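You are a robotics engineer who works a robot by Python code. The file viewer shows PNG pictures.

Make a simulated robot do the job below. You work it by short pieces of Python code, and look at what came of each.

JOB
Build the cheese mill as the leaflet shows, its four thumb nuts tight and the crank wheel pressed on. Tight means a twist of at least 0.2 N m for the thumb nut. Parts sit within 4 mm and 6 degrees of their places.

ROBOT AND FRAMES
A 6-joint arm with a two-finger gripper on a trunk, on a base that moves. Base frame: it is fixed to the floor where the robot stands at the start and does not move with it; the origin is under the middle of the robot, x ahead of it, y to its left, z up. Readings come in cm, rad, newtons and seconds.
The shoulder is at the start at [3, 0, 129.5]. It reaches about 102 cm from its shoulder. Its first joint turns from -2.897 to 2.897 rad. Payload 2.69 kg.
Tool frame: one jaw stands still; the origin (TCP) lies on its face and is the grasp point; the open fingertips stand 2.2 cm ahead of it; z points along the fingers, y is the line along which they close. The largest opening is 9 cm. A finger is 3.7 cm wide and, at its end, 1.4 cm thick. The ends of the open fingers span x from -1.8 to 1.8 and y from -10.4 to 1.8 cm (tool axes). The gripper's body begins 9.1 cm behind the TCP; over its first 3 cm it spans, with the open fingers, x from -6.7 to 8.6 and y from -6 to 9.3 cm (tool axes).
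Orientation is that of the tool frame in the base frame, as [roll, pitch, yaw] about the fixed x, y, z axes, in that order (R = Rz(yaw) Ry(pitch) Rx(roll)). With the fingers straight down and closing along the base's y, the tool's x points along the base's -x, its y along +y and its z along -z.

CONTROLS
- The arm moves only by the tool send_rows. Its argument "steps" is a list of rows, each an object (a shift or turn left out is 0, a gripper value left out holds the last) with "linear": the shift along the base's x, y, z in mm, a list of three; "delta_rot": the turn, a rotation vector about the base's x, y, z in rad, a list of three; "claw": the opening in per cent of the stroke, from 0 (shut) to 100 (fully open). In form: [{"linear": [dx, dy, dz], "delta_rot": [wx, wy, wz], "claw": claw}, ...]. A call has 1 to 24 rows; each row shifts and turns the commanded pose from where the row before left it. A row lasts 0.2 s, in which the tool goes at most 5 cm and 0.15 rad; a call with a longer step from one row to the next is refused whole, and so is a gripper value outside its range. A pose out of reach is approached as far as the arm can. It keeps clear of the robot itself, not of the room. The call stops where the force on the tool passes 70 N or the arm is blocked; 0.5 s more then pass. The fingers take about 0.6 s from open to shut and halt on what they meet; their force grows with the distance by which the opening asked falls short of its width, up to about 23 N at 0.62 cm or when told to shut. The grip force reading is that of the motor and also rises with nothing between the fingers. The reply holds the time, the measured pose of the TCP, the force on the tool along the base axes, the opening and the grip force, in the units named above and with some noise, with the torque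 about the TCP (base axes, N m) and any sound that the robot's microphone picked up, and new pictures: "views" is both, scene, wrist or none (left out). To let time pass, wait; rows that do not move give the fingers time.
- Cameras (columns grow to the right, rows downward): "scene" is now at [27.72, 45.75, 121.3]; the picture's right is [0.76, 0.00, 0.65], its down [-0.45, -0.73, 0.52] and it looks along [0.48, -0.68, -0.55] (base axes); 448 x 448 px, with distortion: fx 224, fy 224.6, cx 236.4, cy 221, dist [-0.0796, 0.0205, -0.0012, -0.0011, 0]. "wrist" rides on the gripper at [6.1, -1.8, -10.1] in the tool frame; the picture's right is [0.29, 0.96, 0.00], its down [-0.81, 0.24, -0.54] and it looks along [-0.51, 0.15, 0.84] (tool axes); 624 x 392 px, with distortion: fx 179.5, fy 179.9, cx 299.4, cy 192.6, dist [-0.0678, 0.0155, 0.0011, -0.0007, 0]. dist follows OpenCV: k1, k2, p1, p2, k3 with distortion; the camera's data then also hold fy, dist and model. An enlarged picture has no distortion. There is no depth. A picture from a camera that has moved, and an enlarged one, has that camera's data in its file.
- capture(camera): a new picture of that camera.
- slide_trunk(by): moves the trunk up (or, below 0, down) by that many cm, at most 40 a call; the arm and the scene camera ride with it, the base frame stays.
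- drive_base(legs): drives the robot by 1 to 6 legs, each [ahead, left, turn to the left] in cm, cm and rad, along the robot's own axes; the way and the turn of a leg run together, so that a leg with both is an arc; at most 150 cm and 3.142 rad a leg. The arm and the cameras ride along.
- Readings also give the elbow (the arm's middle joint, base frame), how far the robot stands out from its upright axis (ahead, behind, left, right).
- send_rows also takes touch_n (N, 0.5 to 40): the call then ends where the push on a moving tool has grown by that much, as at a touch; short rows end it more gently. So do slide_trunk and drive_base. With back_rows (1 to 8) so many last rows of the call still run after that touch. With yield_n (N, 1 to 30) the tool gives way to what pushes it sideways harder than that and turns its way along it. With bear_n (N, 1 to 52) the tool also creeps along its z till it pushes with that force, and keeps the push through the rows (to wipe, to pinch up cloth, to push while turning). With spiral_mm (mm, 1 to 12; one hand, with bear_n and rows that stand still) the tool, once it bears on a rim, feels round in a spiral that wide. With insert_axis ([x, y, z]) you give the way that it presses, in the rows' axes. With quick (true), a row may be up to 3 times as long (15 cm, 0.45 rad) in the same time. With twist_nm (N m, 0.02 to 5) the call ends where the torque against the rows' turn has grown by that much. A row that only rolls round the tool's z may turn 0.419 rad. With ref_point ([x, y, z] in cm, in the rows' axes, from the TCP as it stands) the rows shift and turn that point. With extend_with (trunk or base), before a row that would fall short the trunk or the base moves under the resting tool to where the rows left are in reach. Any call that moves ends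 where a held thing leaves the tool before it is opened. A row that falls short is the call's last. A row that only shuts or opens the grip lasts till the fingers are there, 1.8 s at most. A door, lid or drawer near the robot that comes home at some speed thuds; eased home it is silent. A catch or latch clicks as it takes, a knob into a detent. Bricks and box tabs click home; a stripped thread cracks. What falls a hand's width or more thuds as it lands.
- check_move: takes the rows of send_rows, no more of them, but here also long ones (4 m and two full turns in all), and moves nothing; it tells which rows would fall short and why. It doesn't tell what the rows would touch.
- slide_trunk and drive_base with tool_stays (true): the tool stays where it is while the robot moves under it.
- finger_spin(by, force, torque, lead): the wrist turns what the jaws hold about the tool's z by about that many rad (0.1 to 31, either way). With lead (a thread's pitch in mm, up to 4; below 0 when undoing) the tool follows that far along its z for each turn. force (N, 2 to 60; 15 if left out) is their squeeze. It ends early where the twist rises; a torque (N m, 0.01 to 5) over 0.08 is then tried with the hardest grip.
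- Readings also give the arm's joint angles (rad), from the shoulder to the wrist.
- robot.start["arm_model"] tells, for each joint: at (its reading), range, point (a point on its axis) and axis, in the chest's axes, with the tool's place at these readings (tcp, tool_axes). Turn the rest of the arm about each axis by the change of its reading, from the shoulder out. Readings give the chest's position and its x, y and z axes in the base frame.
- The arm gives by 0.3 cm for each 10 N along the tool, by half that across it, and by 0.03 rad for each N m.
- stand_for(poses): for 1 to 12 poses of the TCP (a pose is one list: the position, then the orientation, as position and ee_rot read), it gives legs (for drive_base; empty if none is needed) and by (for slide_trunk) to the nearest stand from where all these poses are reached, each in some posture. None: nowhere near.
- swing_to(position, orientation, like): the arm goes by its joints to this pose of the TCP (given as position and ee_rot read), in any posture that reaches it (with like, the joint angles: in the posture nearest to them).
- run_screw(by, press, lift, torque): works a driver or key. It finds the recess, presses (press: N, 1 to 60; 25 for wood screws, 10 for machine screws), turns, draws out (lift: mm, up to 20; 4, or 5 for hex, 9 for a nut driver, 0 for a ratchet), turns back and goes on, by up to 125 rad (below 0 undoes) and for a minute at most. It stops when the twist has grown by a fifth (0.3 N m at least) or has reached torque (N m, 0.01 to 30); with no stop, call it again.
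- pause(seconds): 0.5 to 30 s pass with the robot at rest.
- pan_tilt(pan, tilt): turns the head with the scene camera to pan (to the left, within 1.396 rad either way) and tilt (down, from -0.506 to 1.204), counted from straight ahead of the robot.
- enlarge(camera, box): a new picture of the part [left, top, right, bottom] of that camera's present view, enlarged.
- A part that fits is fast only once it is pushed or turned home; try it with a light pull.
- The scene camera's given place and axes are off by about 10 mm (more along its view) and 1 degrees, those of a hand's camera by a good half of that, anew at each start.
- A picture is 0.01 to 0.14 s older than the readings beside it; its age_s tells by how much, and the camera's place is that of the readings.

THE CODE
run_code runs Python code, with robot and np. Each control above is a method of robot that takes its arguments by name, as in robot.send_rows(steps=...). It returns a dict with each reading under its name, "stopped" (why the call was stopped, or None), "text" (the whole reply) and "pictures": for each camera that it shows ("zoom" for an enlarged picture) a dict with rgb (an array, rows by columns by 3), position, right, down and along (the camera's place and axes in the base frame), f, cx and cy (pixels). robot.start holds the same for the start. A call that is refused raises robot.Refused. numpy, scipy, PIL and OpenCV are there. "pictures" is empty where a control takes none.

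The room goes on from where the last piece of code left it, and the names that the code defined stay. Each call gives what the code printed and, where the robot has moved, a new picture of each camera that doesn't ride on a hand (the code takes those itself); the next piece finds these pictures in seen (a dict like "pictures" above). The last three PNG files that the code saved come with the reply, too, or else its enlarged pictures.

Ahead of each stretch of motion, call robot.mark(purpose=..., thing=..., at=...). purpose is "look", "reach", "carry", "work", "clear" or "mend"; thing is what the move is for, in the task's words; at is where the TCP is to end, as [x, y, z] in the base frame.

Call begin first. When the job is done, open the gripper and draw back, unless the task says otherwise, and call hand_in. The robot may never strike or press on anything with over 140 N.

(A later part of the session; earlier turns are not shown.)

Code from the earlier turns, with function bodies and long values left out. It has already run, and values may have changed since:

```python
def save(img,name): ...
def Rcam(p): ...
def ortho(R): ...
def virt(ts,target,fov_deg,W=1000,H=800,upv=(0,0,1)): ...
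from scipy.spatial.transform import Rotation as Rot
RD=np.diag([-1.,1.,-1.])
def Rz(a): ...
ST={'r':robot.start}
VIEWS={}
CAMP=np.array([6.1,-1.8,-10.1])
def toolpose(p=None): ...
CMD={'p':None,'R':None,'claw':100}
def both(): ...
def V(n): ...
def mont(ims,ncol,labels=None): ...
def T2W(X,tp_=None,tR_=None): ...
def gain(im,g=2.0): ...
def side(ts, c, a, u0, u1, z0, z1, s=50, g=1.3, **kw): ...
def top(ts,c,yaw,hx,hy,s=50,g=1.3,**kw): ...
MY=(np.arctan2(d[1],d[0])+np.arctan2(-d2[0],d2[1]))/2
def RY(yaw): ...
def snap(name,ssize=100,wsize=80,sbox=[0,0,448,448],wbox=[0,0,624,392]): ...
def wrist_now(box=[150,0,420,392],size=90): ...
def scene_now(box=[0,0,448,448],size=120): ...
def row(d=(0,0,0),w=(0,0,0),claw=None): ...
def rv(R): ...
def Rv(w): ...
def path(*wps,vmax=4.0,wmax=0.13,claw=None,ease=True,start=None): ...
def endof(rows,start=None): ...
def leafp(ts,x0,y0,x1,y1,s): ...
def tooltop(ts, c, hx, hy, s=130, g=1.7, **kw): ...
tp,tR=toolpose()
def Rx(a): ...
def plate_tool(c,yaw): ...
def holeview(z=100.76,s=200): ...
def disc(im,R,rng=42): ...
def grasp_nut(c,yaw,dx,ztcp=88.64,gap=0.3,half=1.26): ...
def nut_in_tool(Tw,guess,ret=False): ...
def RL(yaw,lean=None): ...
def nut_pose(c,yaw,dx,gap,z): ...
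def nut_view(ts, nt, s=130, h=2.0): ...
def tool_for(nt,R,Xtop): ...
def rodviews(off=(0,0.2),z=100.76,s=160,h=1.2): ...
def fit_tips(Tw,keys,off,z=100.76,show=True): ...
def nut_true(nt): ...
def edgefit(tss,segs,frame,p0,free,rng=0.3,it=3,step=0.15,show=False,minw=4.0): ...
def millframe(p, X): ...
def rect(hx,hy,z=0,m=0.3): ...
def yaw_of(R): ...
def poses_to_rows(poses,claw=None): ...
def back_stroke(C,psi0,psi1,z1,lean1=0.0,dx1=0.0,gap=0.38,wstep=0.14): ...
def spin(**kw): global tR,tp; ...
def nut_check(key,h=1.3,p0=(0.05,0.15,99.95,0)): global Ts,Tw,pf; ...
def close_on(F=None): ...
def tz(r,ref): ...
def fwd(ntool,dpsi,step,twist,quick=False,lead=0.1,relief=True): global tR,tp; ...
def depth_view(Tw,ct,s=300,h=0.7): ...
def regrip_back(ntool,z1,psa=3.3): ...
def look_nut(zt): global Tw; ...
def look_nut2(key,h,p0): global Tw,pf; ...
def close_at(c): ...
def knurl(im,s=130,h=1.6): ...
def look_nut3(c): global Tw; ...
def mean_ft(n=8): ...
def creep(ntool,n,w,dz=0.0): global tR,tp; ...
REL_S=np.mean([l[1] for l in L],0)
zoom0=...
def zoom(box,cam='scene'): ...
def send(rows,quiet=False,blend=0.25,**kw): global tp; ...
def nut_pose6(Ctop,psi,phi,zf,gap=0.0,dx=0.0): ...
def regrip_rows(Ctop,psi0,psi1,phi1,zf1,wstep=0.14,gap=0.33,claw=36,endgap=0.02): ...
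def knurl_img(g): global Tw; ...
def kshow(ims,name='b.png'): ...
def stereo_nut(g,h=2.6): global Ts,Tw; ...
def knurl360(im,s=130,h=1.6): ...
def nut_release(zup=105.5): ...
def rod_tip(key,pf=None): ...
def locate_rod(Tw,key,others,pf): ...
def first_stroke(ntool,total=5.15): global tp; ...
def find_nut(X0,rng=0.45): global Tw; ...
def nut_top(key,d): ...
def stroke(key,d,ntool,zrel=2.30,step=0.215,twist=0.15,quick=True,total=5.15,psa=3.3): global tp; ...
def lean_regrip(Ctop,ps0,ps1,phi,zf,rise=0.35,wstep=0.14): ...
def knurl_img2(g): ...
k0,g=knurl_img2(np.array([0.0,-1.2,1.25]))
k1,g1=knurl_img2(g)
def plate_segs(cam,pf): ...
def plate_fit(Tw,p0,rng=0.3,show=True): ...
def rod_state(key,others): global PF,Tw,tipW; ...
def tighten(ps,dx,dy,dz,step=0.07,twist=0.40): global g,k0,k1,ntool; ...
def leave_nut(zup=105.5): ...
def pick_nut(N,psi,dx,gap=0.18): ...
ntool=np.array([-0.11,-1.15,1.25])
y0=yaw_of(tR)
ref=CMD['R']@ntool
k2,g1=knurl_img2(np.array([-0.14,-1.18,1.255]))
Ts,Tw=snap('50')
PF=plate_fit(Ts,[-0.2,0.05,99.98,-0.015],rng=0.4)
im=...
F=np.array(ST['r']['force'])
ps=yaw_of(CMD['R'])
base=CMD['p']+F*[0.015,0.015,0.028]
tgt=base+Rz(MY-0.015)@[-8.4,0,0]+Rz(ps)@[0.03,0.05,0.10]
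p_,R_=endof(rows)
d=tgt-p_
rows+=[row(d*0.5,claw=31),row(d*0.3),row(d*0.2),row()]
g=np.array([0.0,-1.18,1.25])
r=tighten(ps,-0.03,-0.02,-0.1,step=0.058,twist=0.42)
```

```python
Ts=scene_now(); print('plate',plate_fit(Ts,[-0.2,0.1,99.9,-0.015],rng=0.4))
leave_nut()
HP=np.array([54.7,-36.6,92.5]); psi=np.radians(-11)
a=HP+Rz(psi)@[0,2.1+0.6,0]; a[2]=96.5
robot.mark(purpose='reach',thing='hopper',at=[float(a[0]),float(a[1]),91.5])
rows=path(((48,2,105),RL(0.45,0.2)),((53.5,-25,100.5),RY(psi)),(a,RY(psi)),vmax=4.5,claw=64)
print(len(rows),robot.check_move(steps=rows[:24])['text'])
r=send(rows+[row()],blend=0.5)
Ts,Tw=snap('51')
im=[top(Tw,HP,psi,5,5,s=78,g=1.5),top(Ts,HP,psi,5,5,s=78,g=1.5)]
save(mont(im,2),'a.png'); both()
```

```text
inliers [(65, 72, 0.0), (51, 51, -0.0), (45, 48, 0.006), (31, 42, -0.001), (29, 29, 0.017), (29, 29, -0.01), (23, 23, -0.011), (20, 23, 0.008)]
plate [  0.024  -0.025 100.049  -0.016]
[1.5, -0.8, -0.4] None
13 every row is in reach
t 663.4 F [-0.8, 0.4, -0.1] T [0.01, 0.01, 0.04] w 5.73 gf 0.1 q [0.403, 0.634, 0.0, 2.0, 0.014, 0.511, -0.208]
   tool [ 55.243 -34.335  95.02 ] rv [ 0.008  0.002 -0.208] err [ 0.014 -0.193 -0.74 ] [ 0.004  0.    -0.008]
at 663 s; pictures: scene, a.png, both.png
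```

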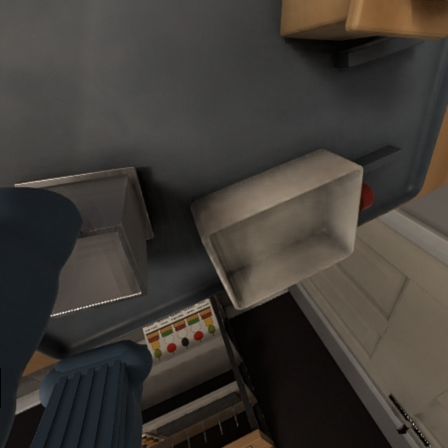

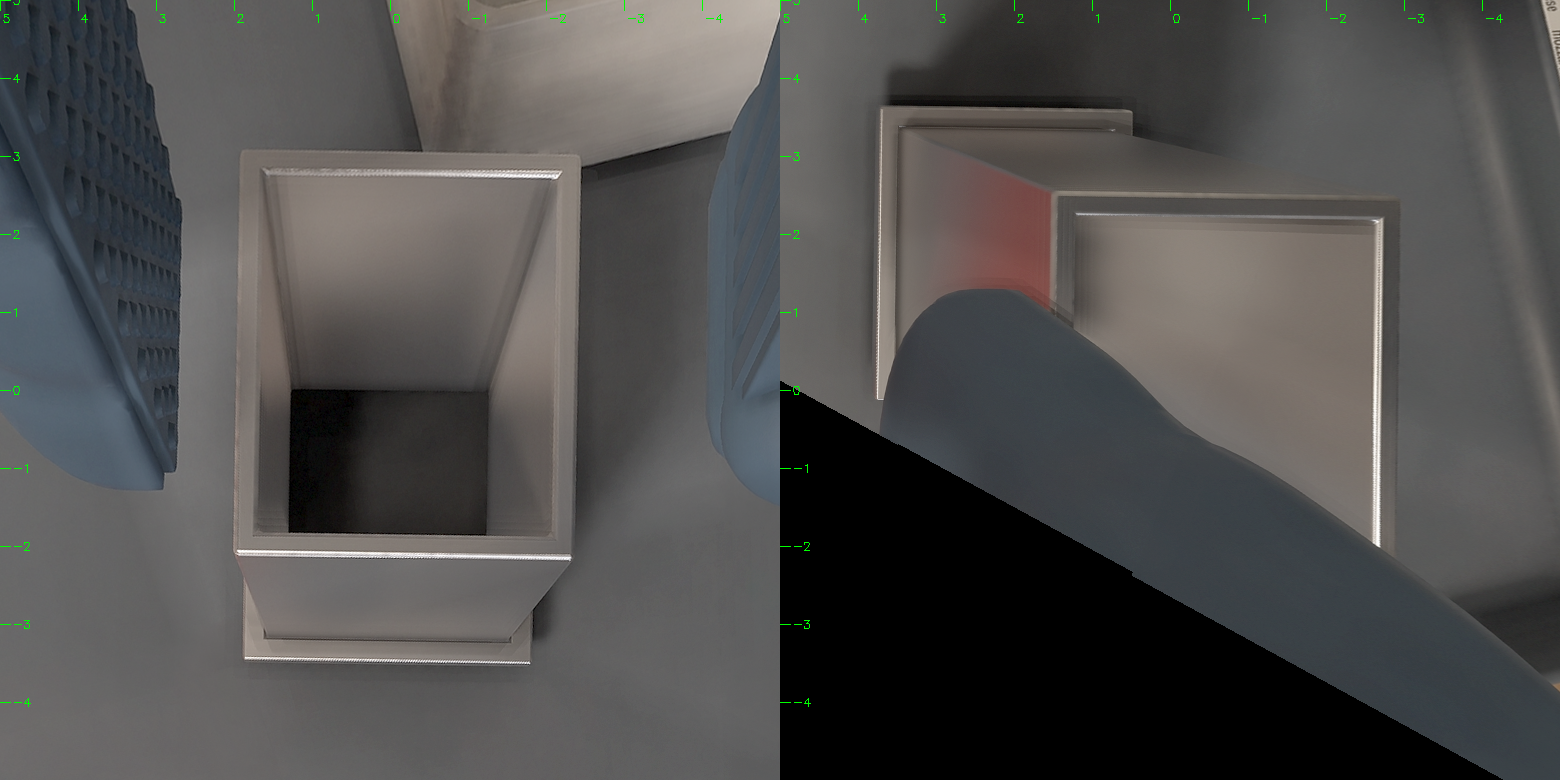

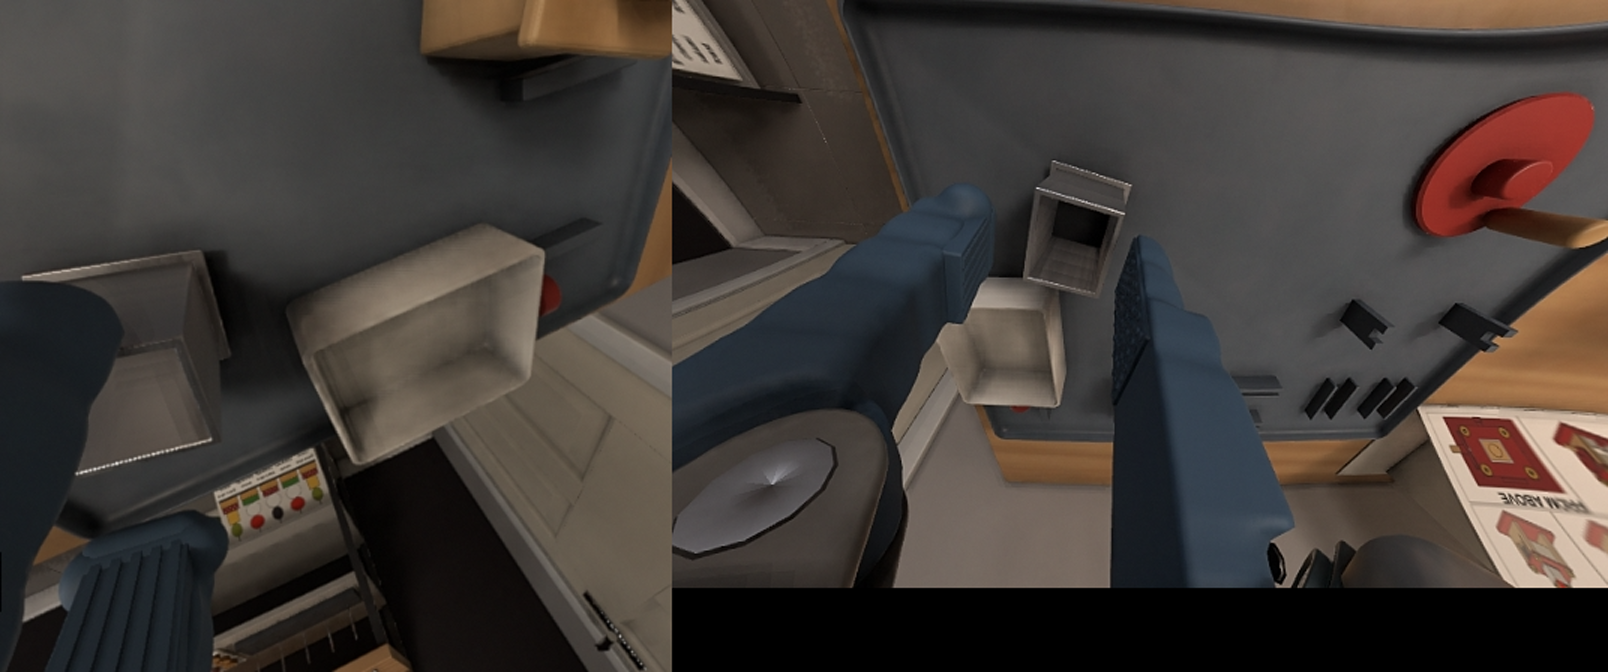

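```python
pr,_=toolpose(); print(pr,ST['r']['position'])
CMD['p']=0.5*(pr+np.array(ST['r']['position'])); tp=CMD['p'].copy(); CMD['R']=Rv(0.5*rv(tR@CMD['R'].T))@CMD['R']
Ts,Tw=snap('51')
def flatframe(p,X): return X@Rz(p[3]).T+[p[0],p[1],p[2]]
def rectframe(p,X): # p: x,y,z,yaw,hx,hy ; X in units of the half sizes
    return (X*[p[4],p[5],1])@Rz(p[3]).T+[p[0],p[1],p[2]]
im=[top(Tw,HP,psi,5,5,s=78,g=1.5),top(Ts,HP,psi,5,5,s=78,g=1.5)]
save(mont(im,2),'a.png')
im=[top(Tw,HP-[0,0,5.2],psi,5,5,s=78,g=1.5),top(Ts,HP-[0,0,5.2],psi,5,5,s=78,g=1.5)]
save(mont(im,2),'b.png')
```

```text
[ 55.243 -34.335  95.02 ] [55.11, -34.15, 95.04]
at 663 s; pictures: a.png, b.png
```

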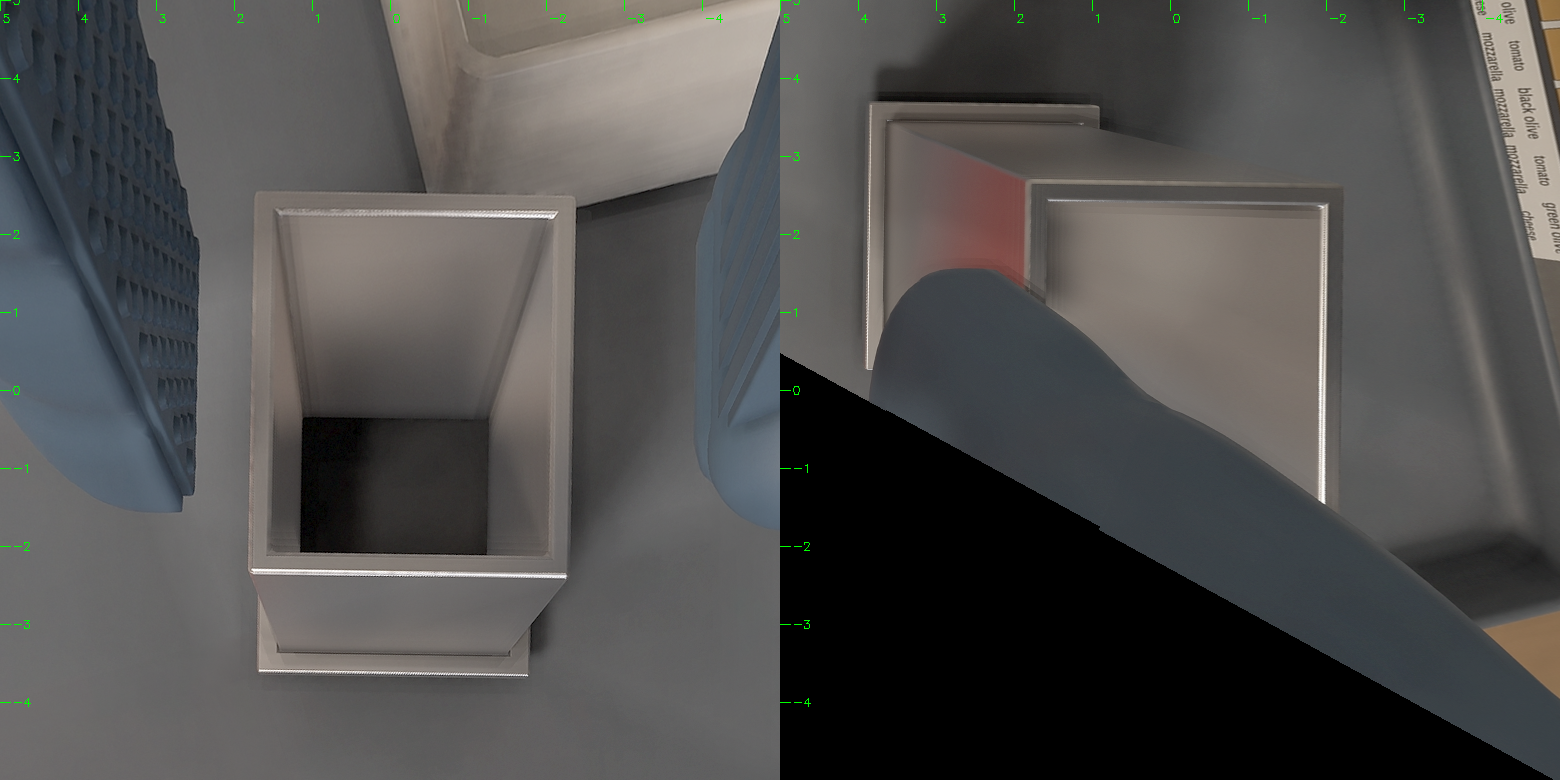

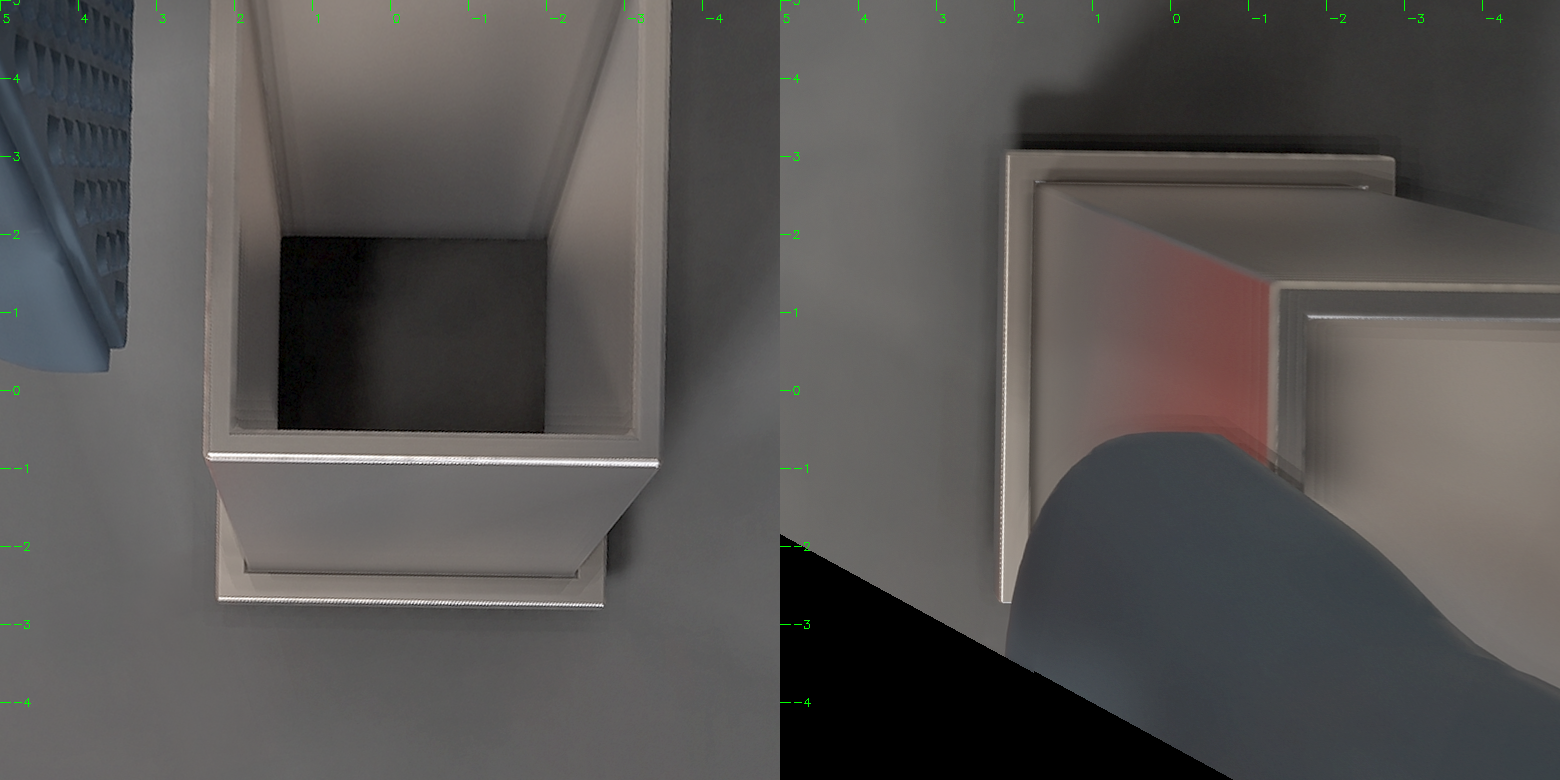

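```python
HP=HP+Rz(psi)@[0.15,-0.25,0]; HP[2]=92.4; psi=np.radians(-11.9)
a=HP+Rz(psi)@[0,2.1+0.08+0.35,0]; b=HP+Rz(psi)@[0,2.1+0.08+0.02,0]
rows=path(((a[0],a[1],94.0),RY(psi)),((a[0],a[1],91.8),None),((b[0],b[1],91.2),None),vmax=1.6)
r=send(rows+[row(claw=49),row(claw=0),row()],blend=0.2)
Ts,Tw=snap('52')
im=[top(Tw,HP,psi,4,4,s=98,g=1.5),top(Ts,HP,psi,4,4,s=98,g=1.5)]
save(mont(im,2),'a.png'); both()
```

```text
t 665.9 F [-0.3, -0.8, 1.1] T [-0.05, 0.01, 0.03] w 4.12 gf 22.8 q [0.408, 0.712, 0.0, 1.991, 0.003, 0.436, -0.202]
   >> mean force: [-0.43, -0.21, 0.74]
   tool [ 55.287 -34.59   91.366] rv [ 0.003 -0.    -0.208] err [0.027 0.105 0.133] [ 0.002 -0.001 -0.   ]
at 666 s; pictures: scene, a.png, both.png
```

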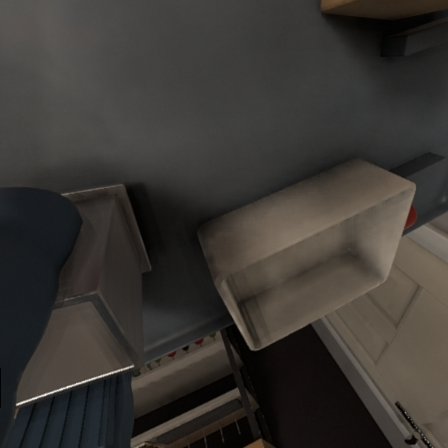

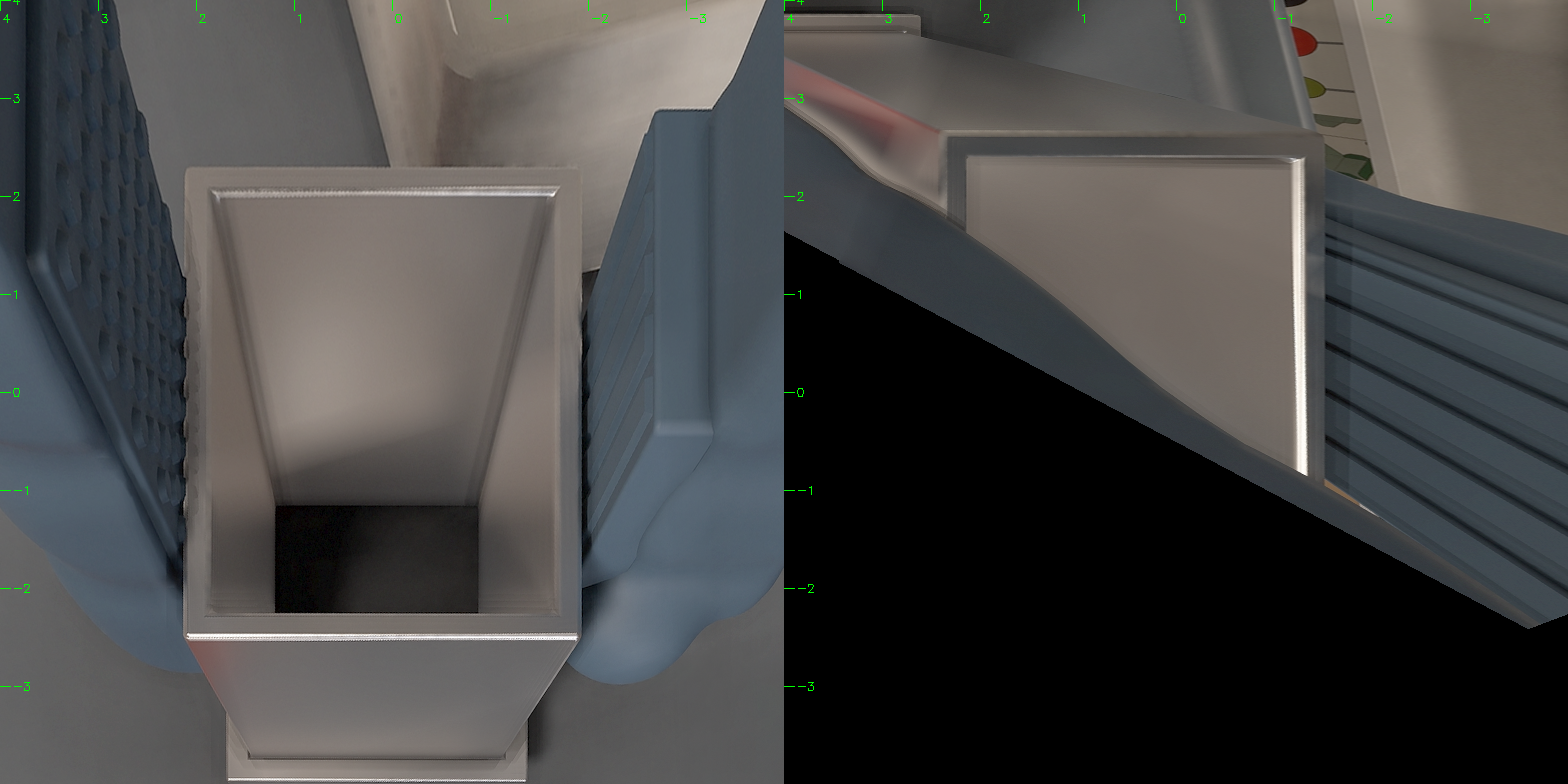

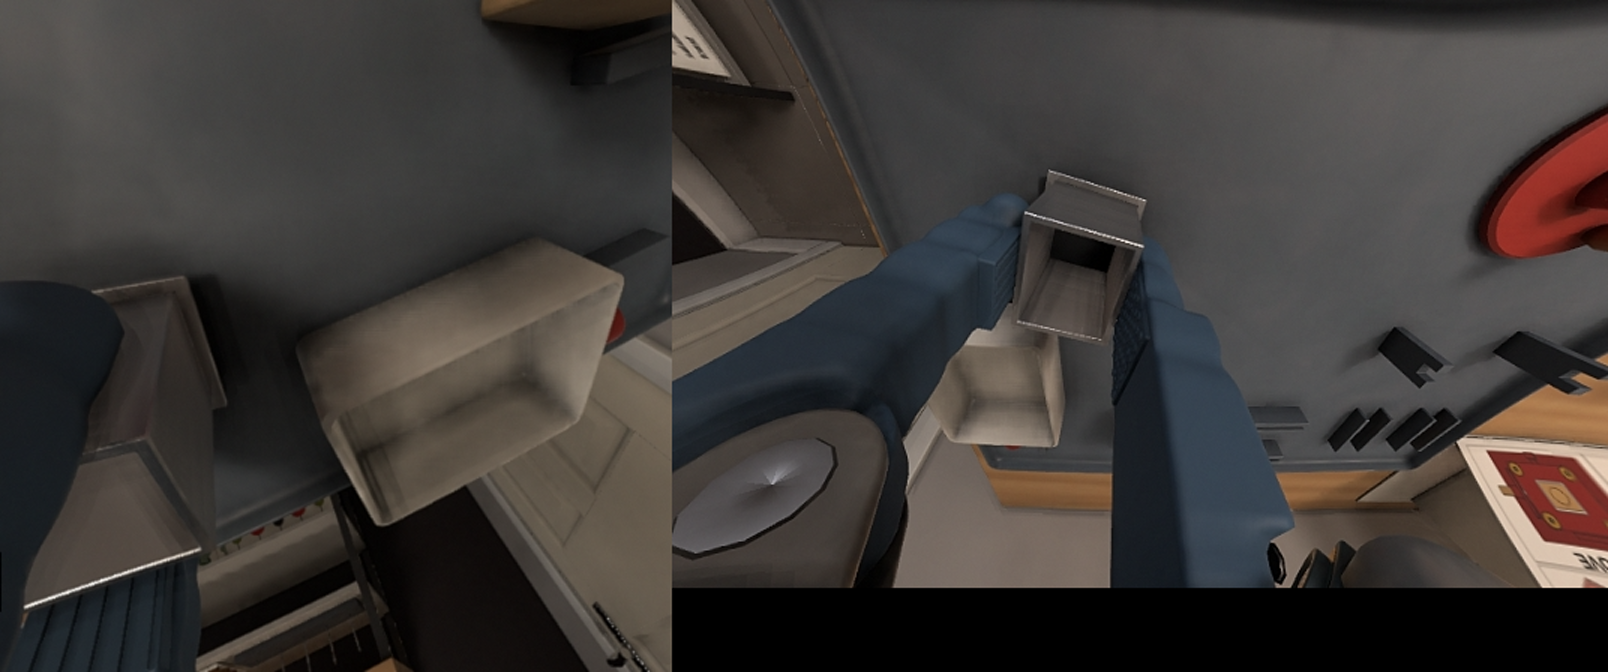

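```python
zt=CMD['p'][2]-87.05
im=[tooltop(Tw,(0,-2.15,zt),4,4,s=98,g=1.6),tooltop(Ts,(0,-2.15,zt),4,4,s=98,g=1.6)]
save(mont(im,2),'a.png'); print(zt)
p=virt(V('s34'),(54.8,-36.8,87.0),35,1100,600); save(gain(p['rgb'],2.2),'b.png')
save(side(V('s34'),HP+Rz(psi)@[0,2.475,0],Rz(psi)@[-1,0,0],-4,4,86,89,s=150,g=2.2,step=0.5),'c.png')
```

```text
4.183195904159106
at 666 s; pictures: a.png, b.png, c.png
```

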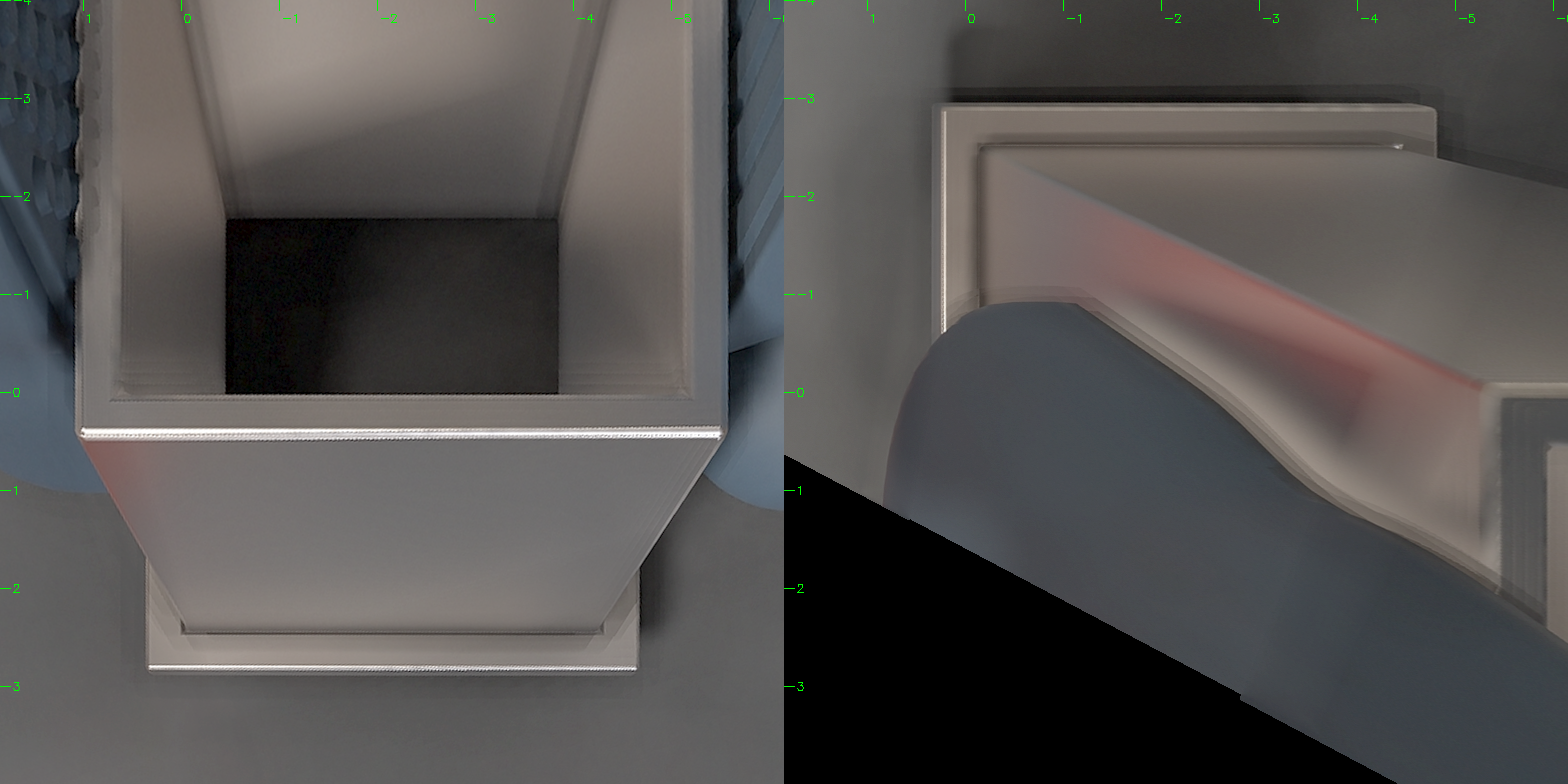

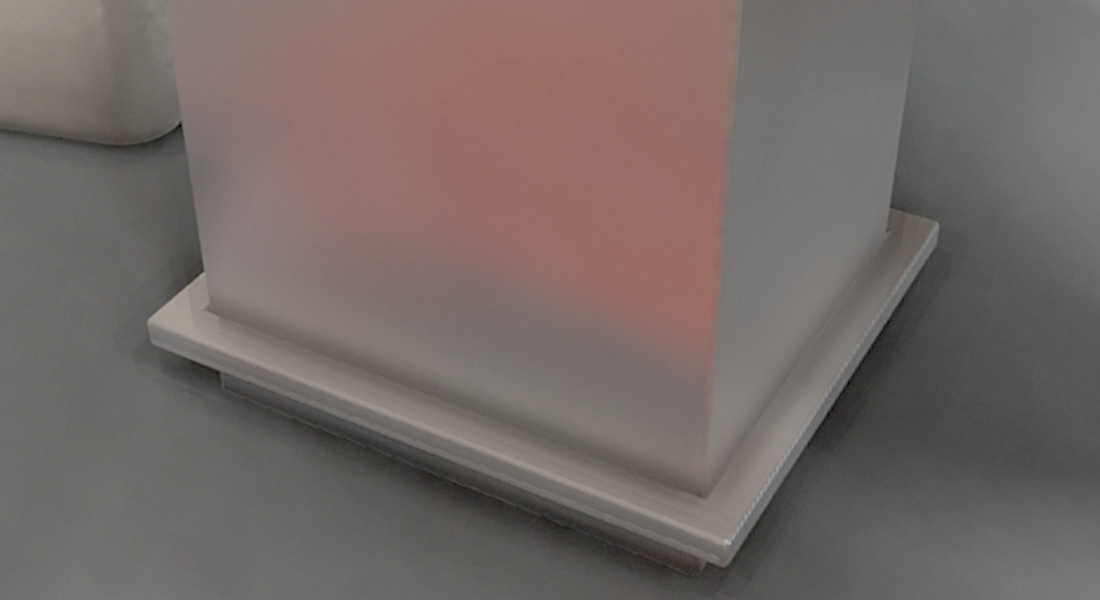

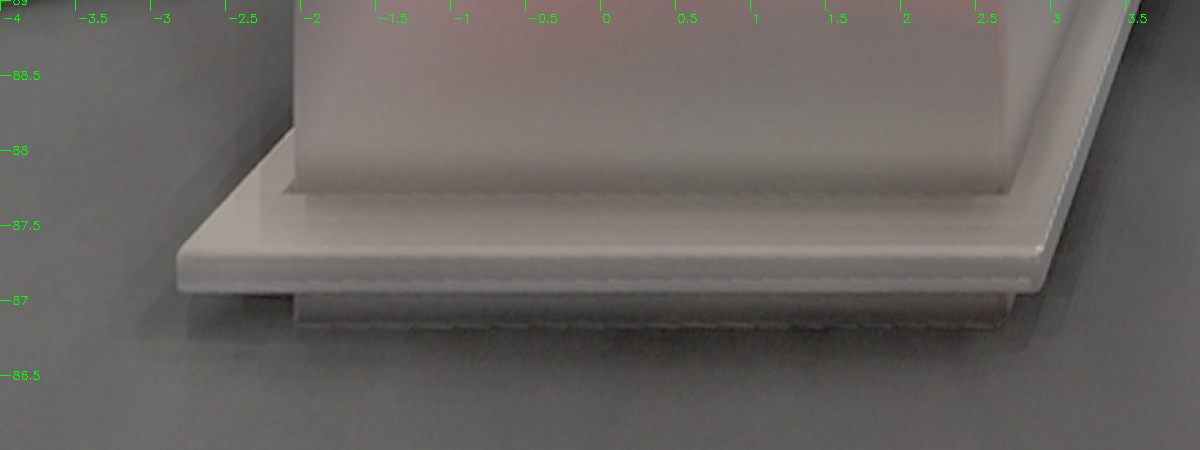

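```python
ht=np.array([-0.04,-2.16,5.05])   # middle of the spigot's lower end, tool frame
PF=np.array([-0.15,0.06,100.0,-0.0155]); psH=MY+PF[3]+np.pi/2
pH=millframe(PF,np.array([0,0,0.55]))-RY(psH)@ht; print(pH)
robot.mark(purpose='carry',thing='hopper',at=[float(pH[0]),float(pH[1]),float(pH[2]-1.15)])
p0=CMD['p']
rows=path((p0+[0,0,1.5],None),(p0+[-0.3,1.0,6.0],RY(psi+0.1)),((52.5,-10,106),RY(0.7)),((49.3,12,109),RY(psH-0.15)),(pH+[0.1,-1.5,2.6],RY(psH)),(pH+[0,0,1.2],None),(pH,None),vmax=4.0,wmax=0.14)
print(len(rows),robot.check_move(steps=rows[:24])['text'])
r=send(rows+[row()],blend=0.5)
Ts,Tw=snap('53')
pf=plate_fit(Tw,PF,rng=0.4); print(pf)
im=[top(Tw,millframe(pf,np.array([0,0,0.])),MY+pf[3],8,9,s=45),top(Ts,millframe(pf,np.array([0,0,0.])),MY+pf[3],8,9,s=45)]
save(mont(im,2),'b.png')
im=[tooltop(Tw,(0,-2.15,4.183),4,4,s=98,g=1.3),tooltop(Ts,(0,-2.15,4.183),4,4,s=98,g=1.3)]
save(mont(im,2),'a.png')
```

```text
[ 48.057  22.491 105.6  ]
18 every row is in reach
t 670.6 F [-0.1, -0.1, -0.9] T [0.0, 0.0, 0.01] w 4.12 gf 22.8 q [-0.78, 0.513, 0.0, 1.817, 0.002, 0.813, -0.838]
   tool [ 48.007  22.566 105.85 ] rv [0.004 0.003 1.615] err [-0.025  0.037  0.125] [ 0.     0.002 -0.004]
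inliers [(31, 36, 0.001), (37, 55, -0.002), (9, 23, -0.004), (59, 68, -0.001), (5, 12, -0.016), (9, 14, -0.002), (21, 22, -0.003), (21, 22, 0.009)]
[ 0.007 -0.055 99.83  -0.016]
at 671 s; pictures: scene, b.png, a.png
```

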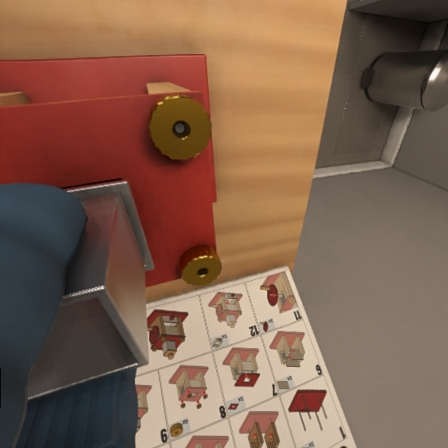

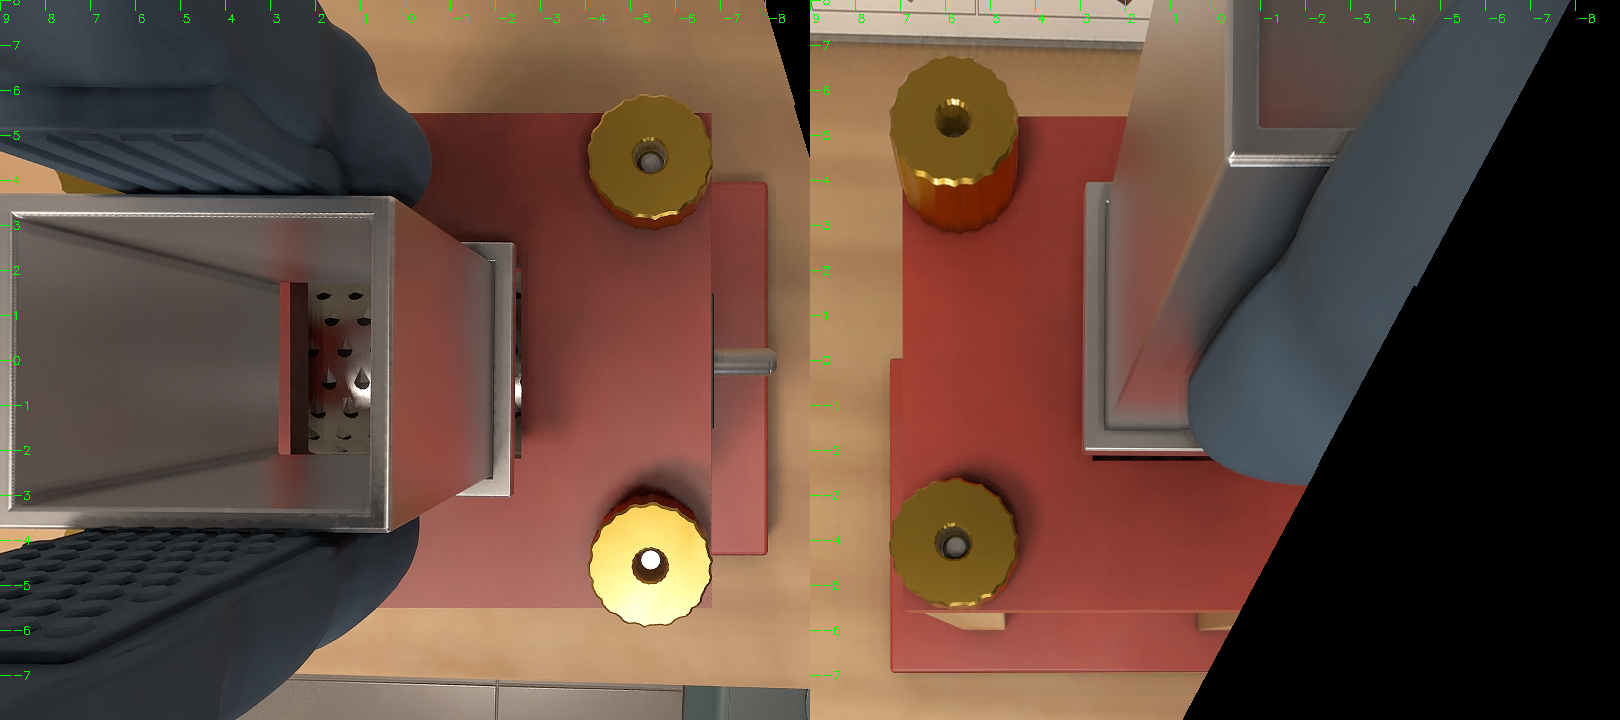

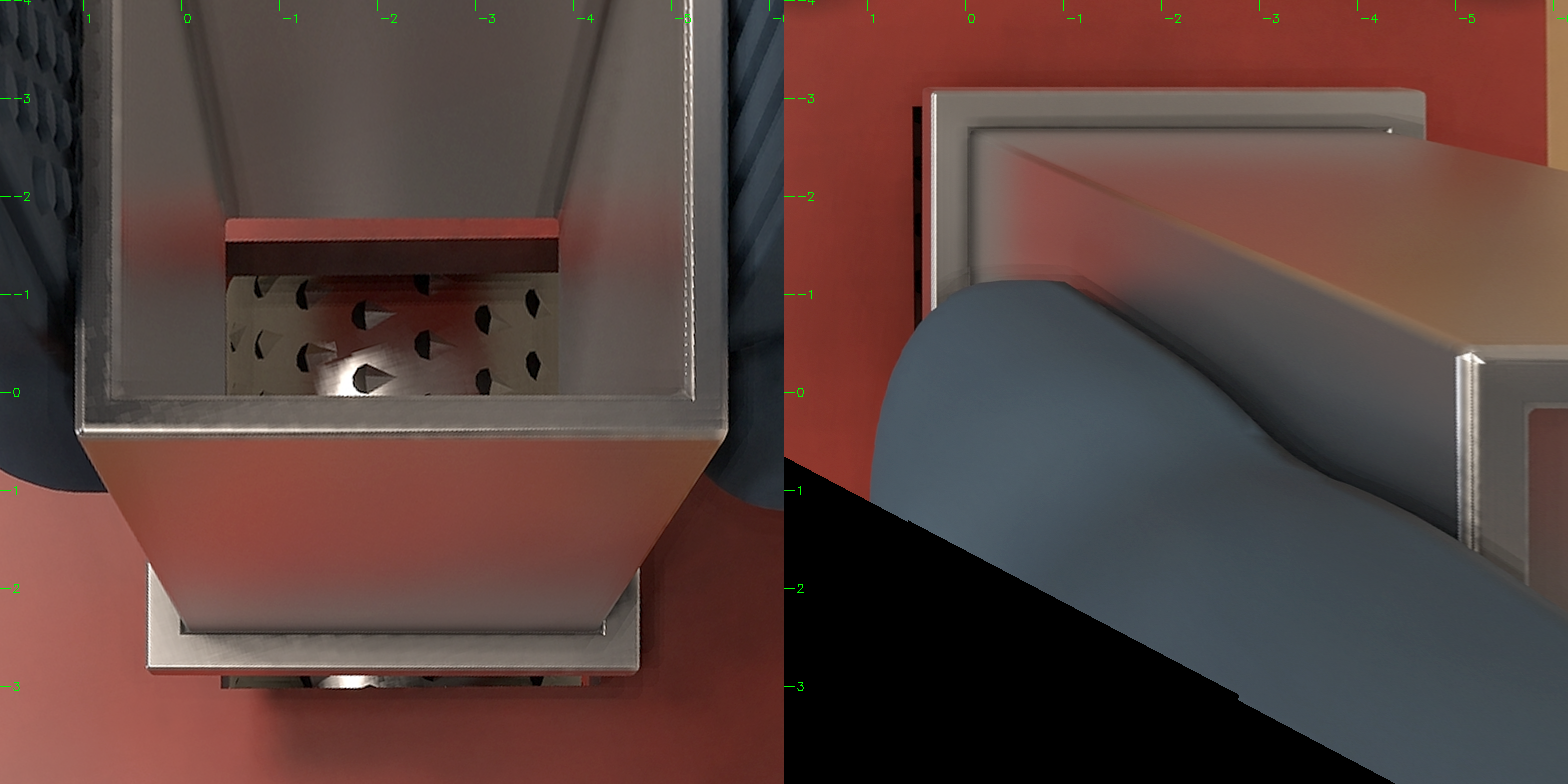

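```python
# tie the scene camera's axes to the tool as well
Ls=[]
for n in range(8,54):
    if 's%d'%n in VIEWS and 'w%d'%n in VIEWS:
        s_=VIEWS['s%d'%n]['ts'][0]; w_=VIEWS['w%d'%n]['ts'][0]
        Ls.append((n,ortho(Rcam(w_)).T@ortho(Rcam(s_))))
Rm=Rot.from_matrix([l[1] for l in Ls]); med=Rv(np.median(Rm.as_rotvec(),0)); dev=np.array([rv(l[1]@med.T) for l in Ls])
ok=np.linalg.norm(dev,axis=1)<0.03; RWS=Rv(dev[ok].mean(0))@med; print(ok.sum(),len(ok),dev[ok].std(0),dev[-3:])
_sc={}
def scene_corr():
    t=ST['r']['time']
    if _sc.get('t')!=t:
        s_=zoom0([0,0,100,100],'scene'); w_=zoom0([0,0,int(80*624/448),int(80*392/448)],'wrist')
        _sc['t']=t; _sc['C']=ortho(Rcam(w_))@RWS@ortho(Rcam(s_)).T
    return _sc['C']
def zoom(box,cam='scene'):
    p=dict(zoom0(box,cam)); p['position']=tp+tR@(REL_S if cam=='scene' else CAMP)
    if cam=='scene':
        C=scene_corr()
        for k in('right','down','along'): p[k]=C@p[k]
    return p
print(rv(scene_corr()))
def hopper_off():
    global Tw,PF
    Tw=wrist_now([0,0,624,392],80); PF=plate_fit(Tw,PF,rng=0.3); print('plate',PF)
    d=millframe(PF,np.zeros(3))-T2W(ht); dy=(MY+PF[3]+np.pi/2)-yaw_of(tR); print('to go',d,'yaw',round(dy,4),'tilt',rv(Rz(-yaw_of(tR))@tR@RD.T)); return d,dy
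PF=pf.copy(); d,dy=hopper_off()
r=send([row((d[0],d[1],0.5*(d[2]+0.2)),(0,0,dy)),row((0,0,0.5*(d[2]+0.2))),row()],blend=0)
d,dy=hopper_off(); Ts=scene_now([0,120,220,400],80)
im=[tooltop(Tw,(0,-2.15,4.183),4,4,s=98,g=1.3),tooltop(Ts,(0,-2.15,4.183),4,4,s=98,g=1.3)]
save(mont(im,2),'a.png')
```

```text
46 46 [0.001 0.001 0.001] [[ 0.001  0.001  0.001]
 [-0.002 -0.002 -0.   ]
 [-0.001  0.001  0.   ]]
[-0.    -0.001 -0.   ]
inliers [(30, 35, 0.0), (40, 62, -0.0), (11, 24, -0.007), (60, 68, -0.001), (3, 11, -0.048), (7, 15, -0.008), (22, 22, -0.001), (21, 22, 0.018)]
plate [ 0.006 -0.054 99.83  -0.016]
to go [ 0.209 -0.124 -0.836] yaw 0.0076 tilt [ 0.004 -0.     0.   ]
t 671.3 F [-0.2, 0.1, -0.3] T [0.0, 0.02, 0.0] w 4.12 gf 23.0 q [-0.775, 0.527, 0.0, 1.815, 0.003, 0.803, -0.852]
   tool [ 48.248  22.49  105.322] rv [0.005 0.006 1.624] err [0.006 0.086 0.232] [-0.001  0.005 -0.003]
inliers [(28, 35, -0.001), (40, 58, 0.001), (10, 22, 0.007), (62, 68, 0.002), (4, 10, 0.044), (2, 5, 0.001), (18, 23, -0.006), (0, 24, 0.032)]
plate [-0.052 -0.073 99.881 -0.016]
to go [-0.042 -0.039 -0.143] yaw -0.0015 tilt [ 0.007  0.    -0.   ]
at 671 s; pictures: scene, a.png
```

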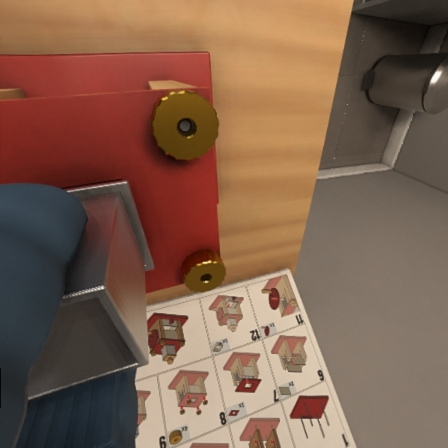

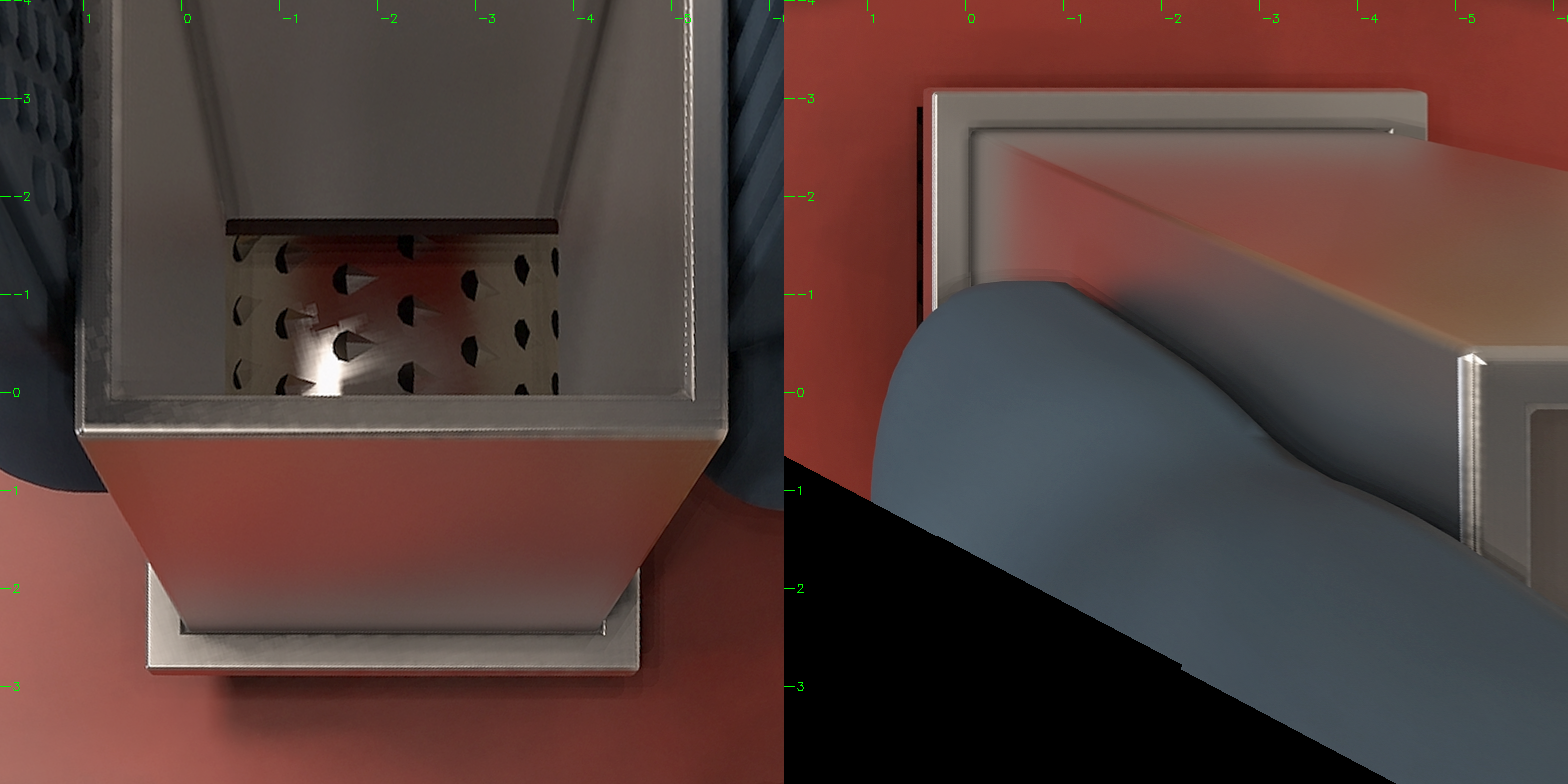

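```python
z0=CMD['p'][2]
r=send([row((-0.035,-0.03,-0.05))]+[row((0,0,-0.1))]*9,touch_n=4,blend=0)
print('went',z0-CMD['p'][2])
d,dy=hopper_off(); Ts=scene_now([0,120,220,400],80)
im=[tooltop(Tw,(0,-2.15,4.183),4,4,s=98,g=1.3),tooltop(Ts,(0,-2.15,4.183),4,4,s=98,g=1.3)]
save(mont(im,2),'a.png')
```

```text
t 672.9 F [0.3, 0.4, -1.0] T [0.0, -0.01, 0.0] w 4.12 gf 23.1 q [-0.773, 0.527, 0.0, 1.82, 0.003, 0.798, -0.853]
   >> stopped in row 6: the force on the tool changed by as much as was asked; the commanded pose now lies on the row's line, as far along as the tool got
   tool [ 48.184  22.382 104.976] rv [0.004 0.006 1.623] err [-0.022  0.008  0.   ] [-0.002  0.005 -0.004]
went 0.11369388929915658
inliers [(29, 34, -0.0), (40, 58, 0.0), (9, 23, 0.007), (61, 68, 0.008), (7, 13, 0.01), (2, 6, -0.044), (23, 23, -0.01), (19, 24, -0.007)]
plate [-0.037 -0.013 99.948 -0.017]
to go [0.003 0.059 0.037] yaw -0.0021 tilt [ 0.007  0.001 -0.   ]
at 673 s; pictures: scene, a.png
```

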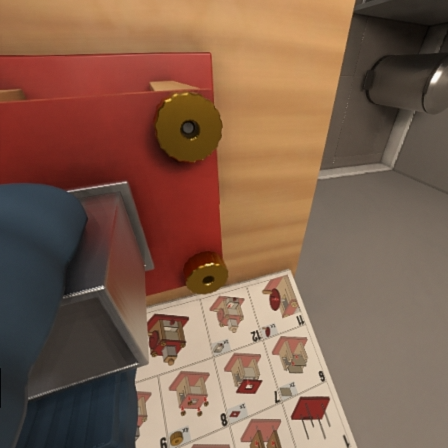

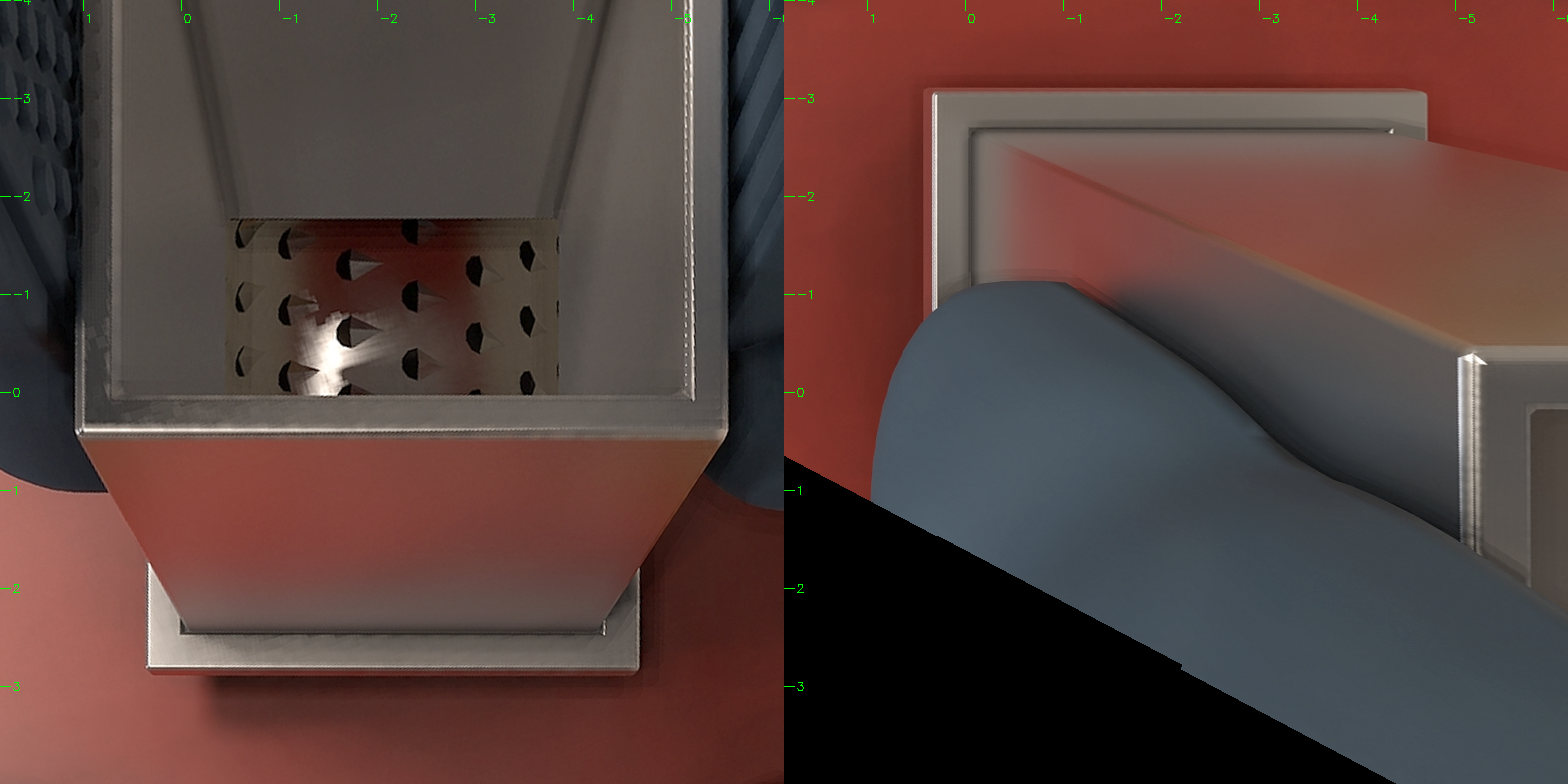

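```python
import inspect
d,dy=hopper_off()
```

```text
inliers [(29, 35, -0.0), (40, 61, 0.002), (13, 22, 0.005), (62, 68, 0.001), (4, 12, 0.012), (2, 4, 0.017), (23, 23, -0.007), (20, 24, -0.009)]
plate [-0.036 -0.011 99.949 -0.018]
to go [0.004 0.061 0.038] yaw -0.0023 tilt [ 0.007  0.001 -0.   ]
at 673 s; pictures: 7142_zoom.png, 7143_zoom.png, 7144_zoom.png
```

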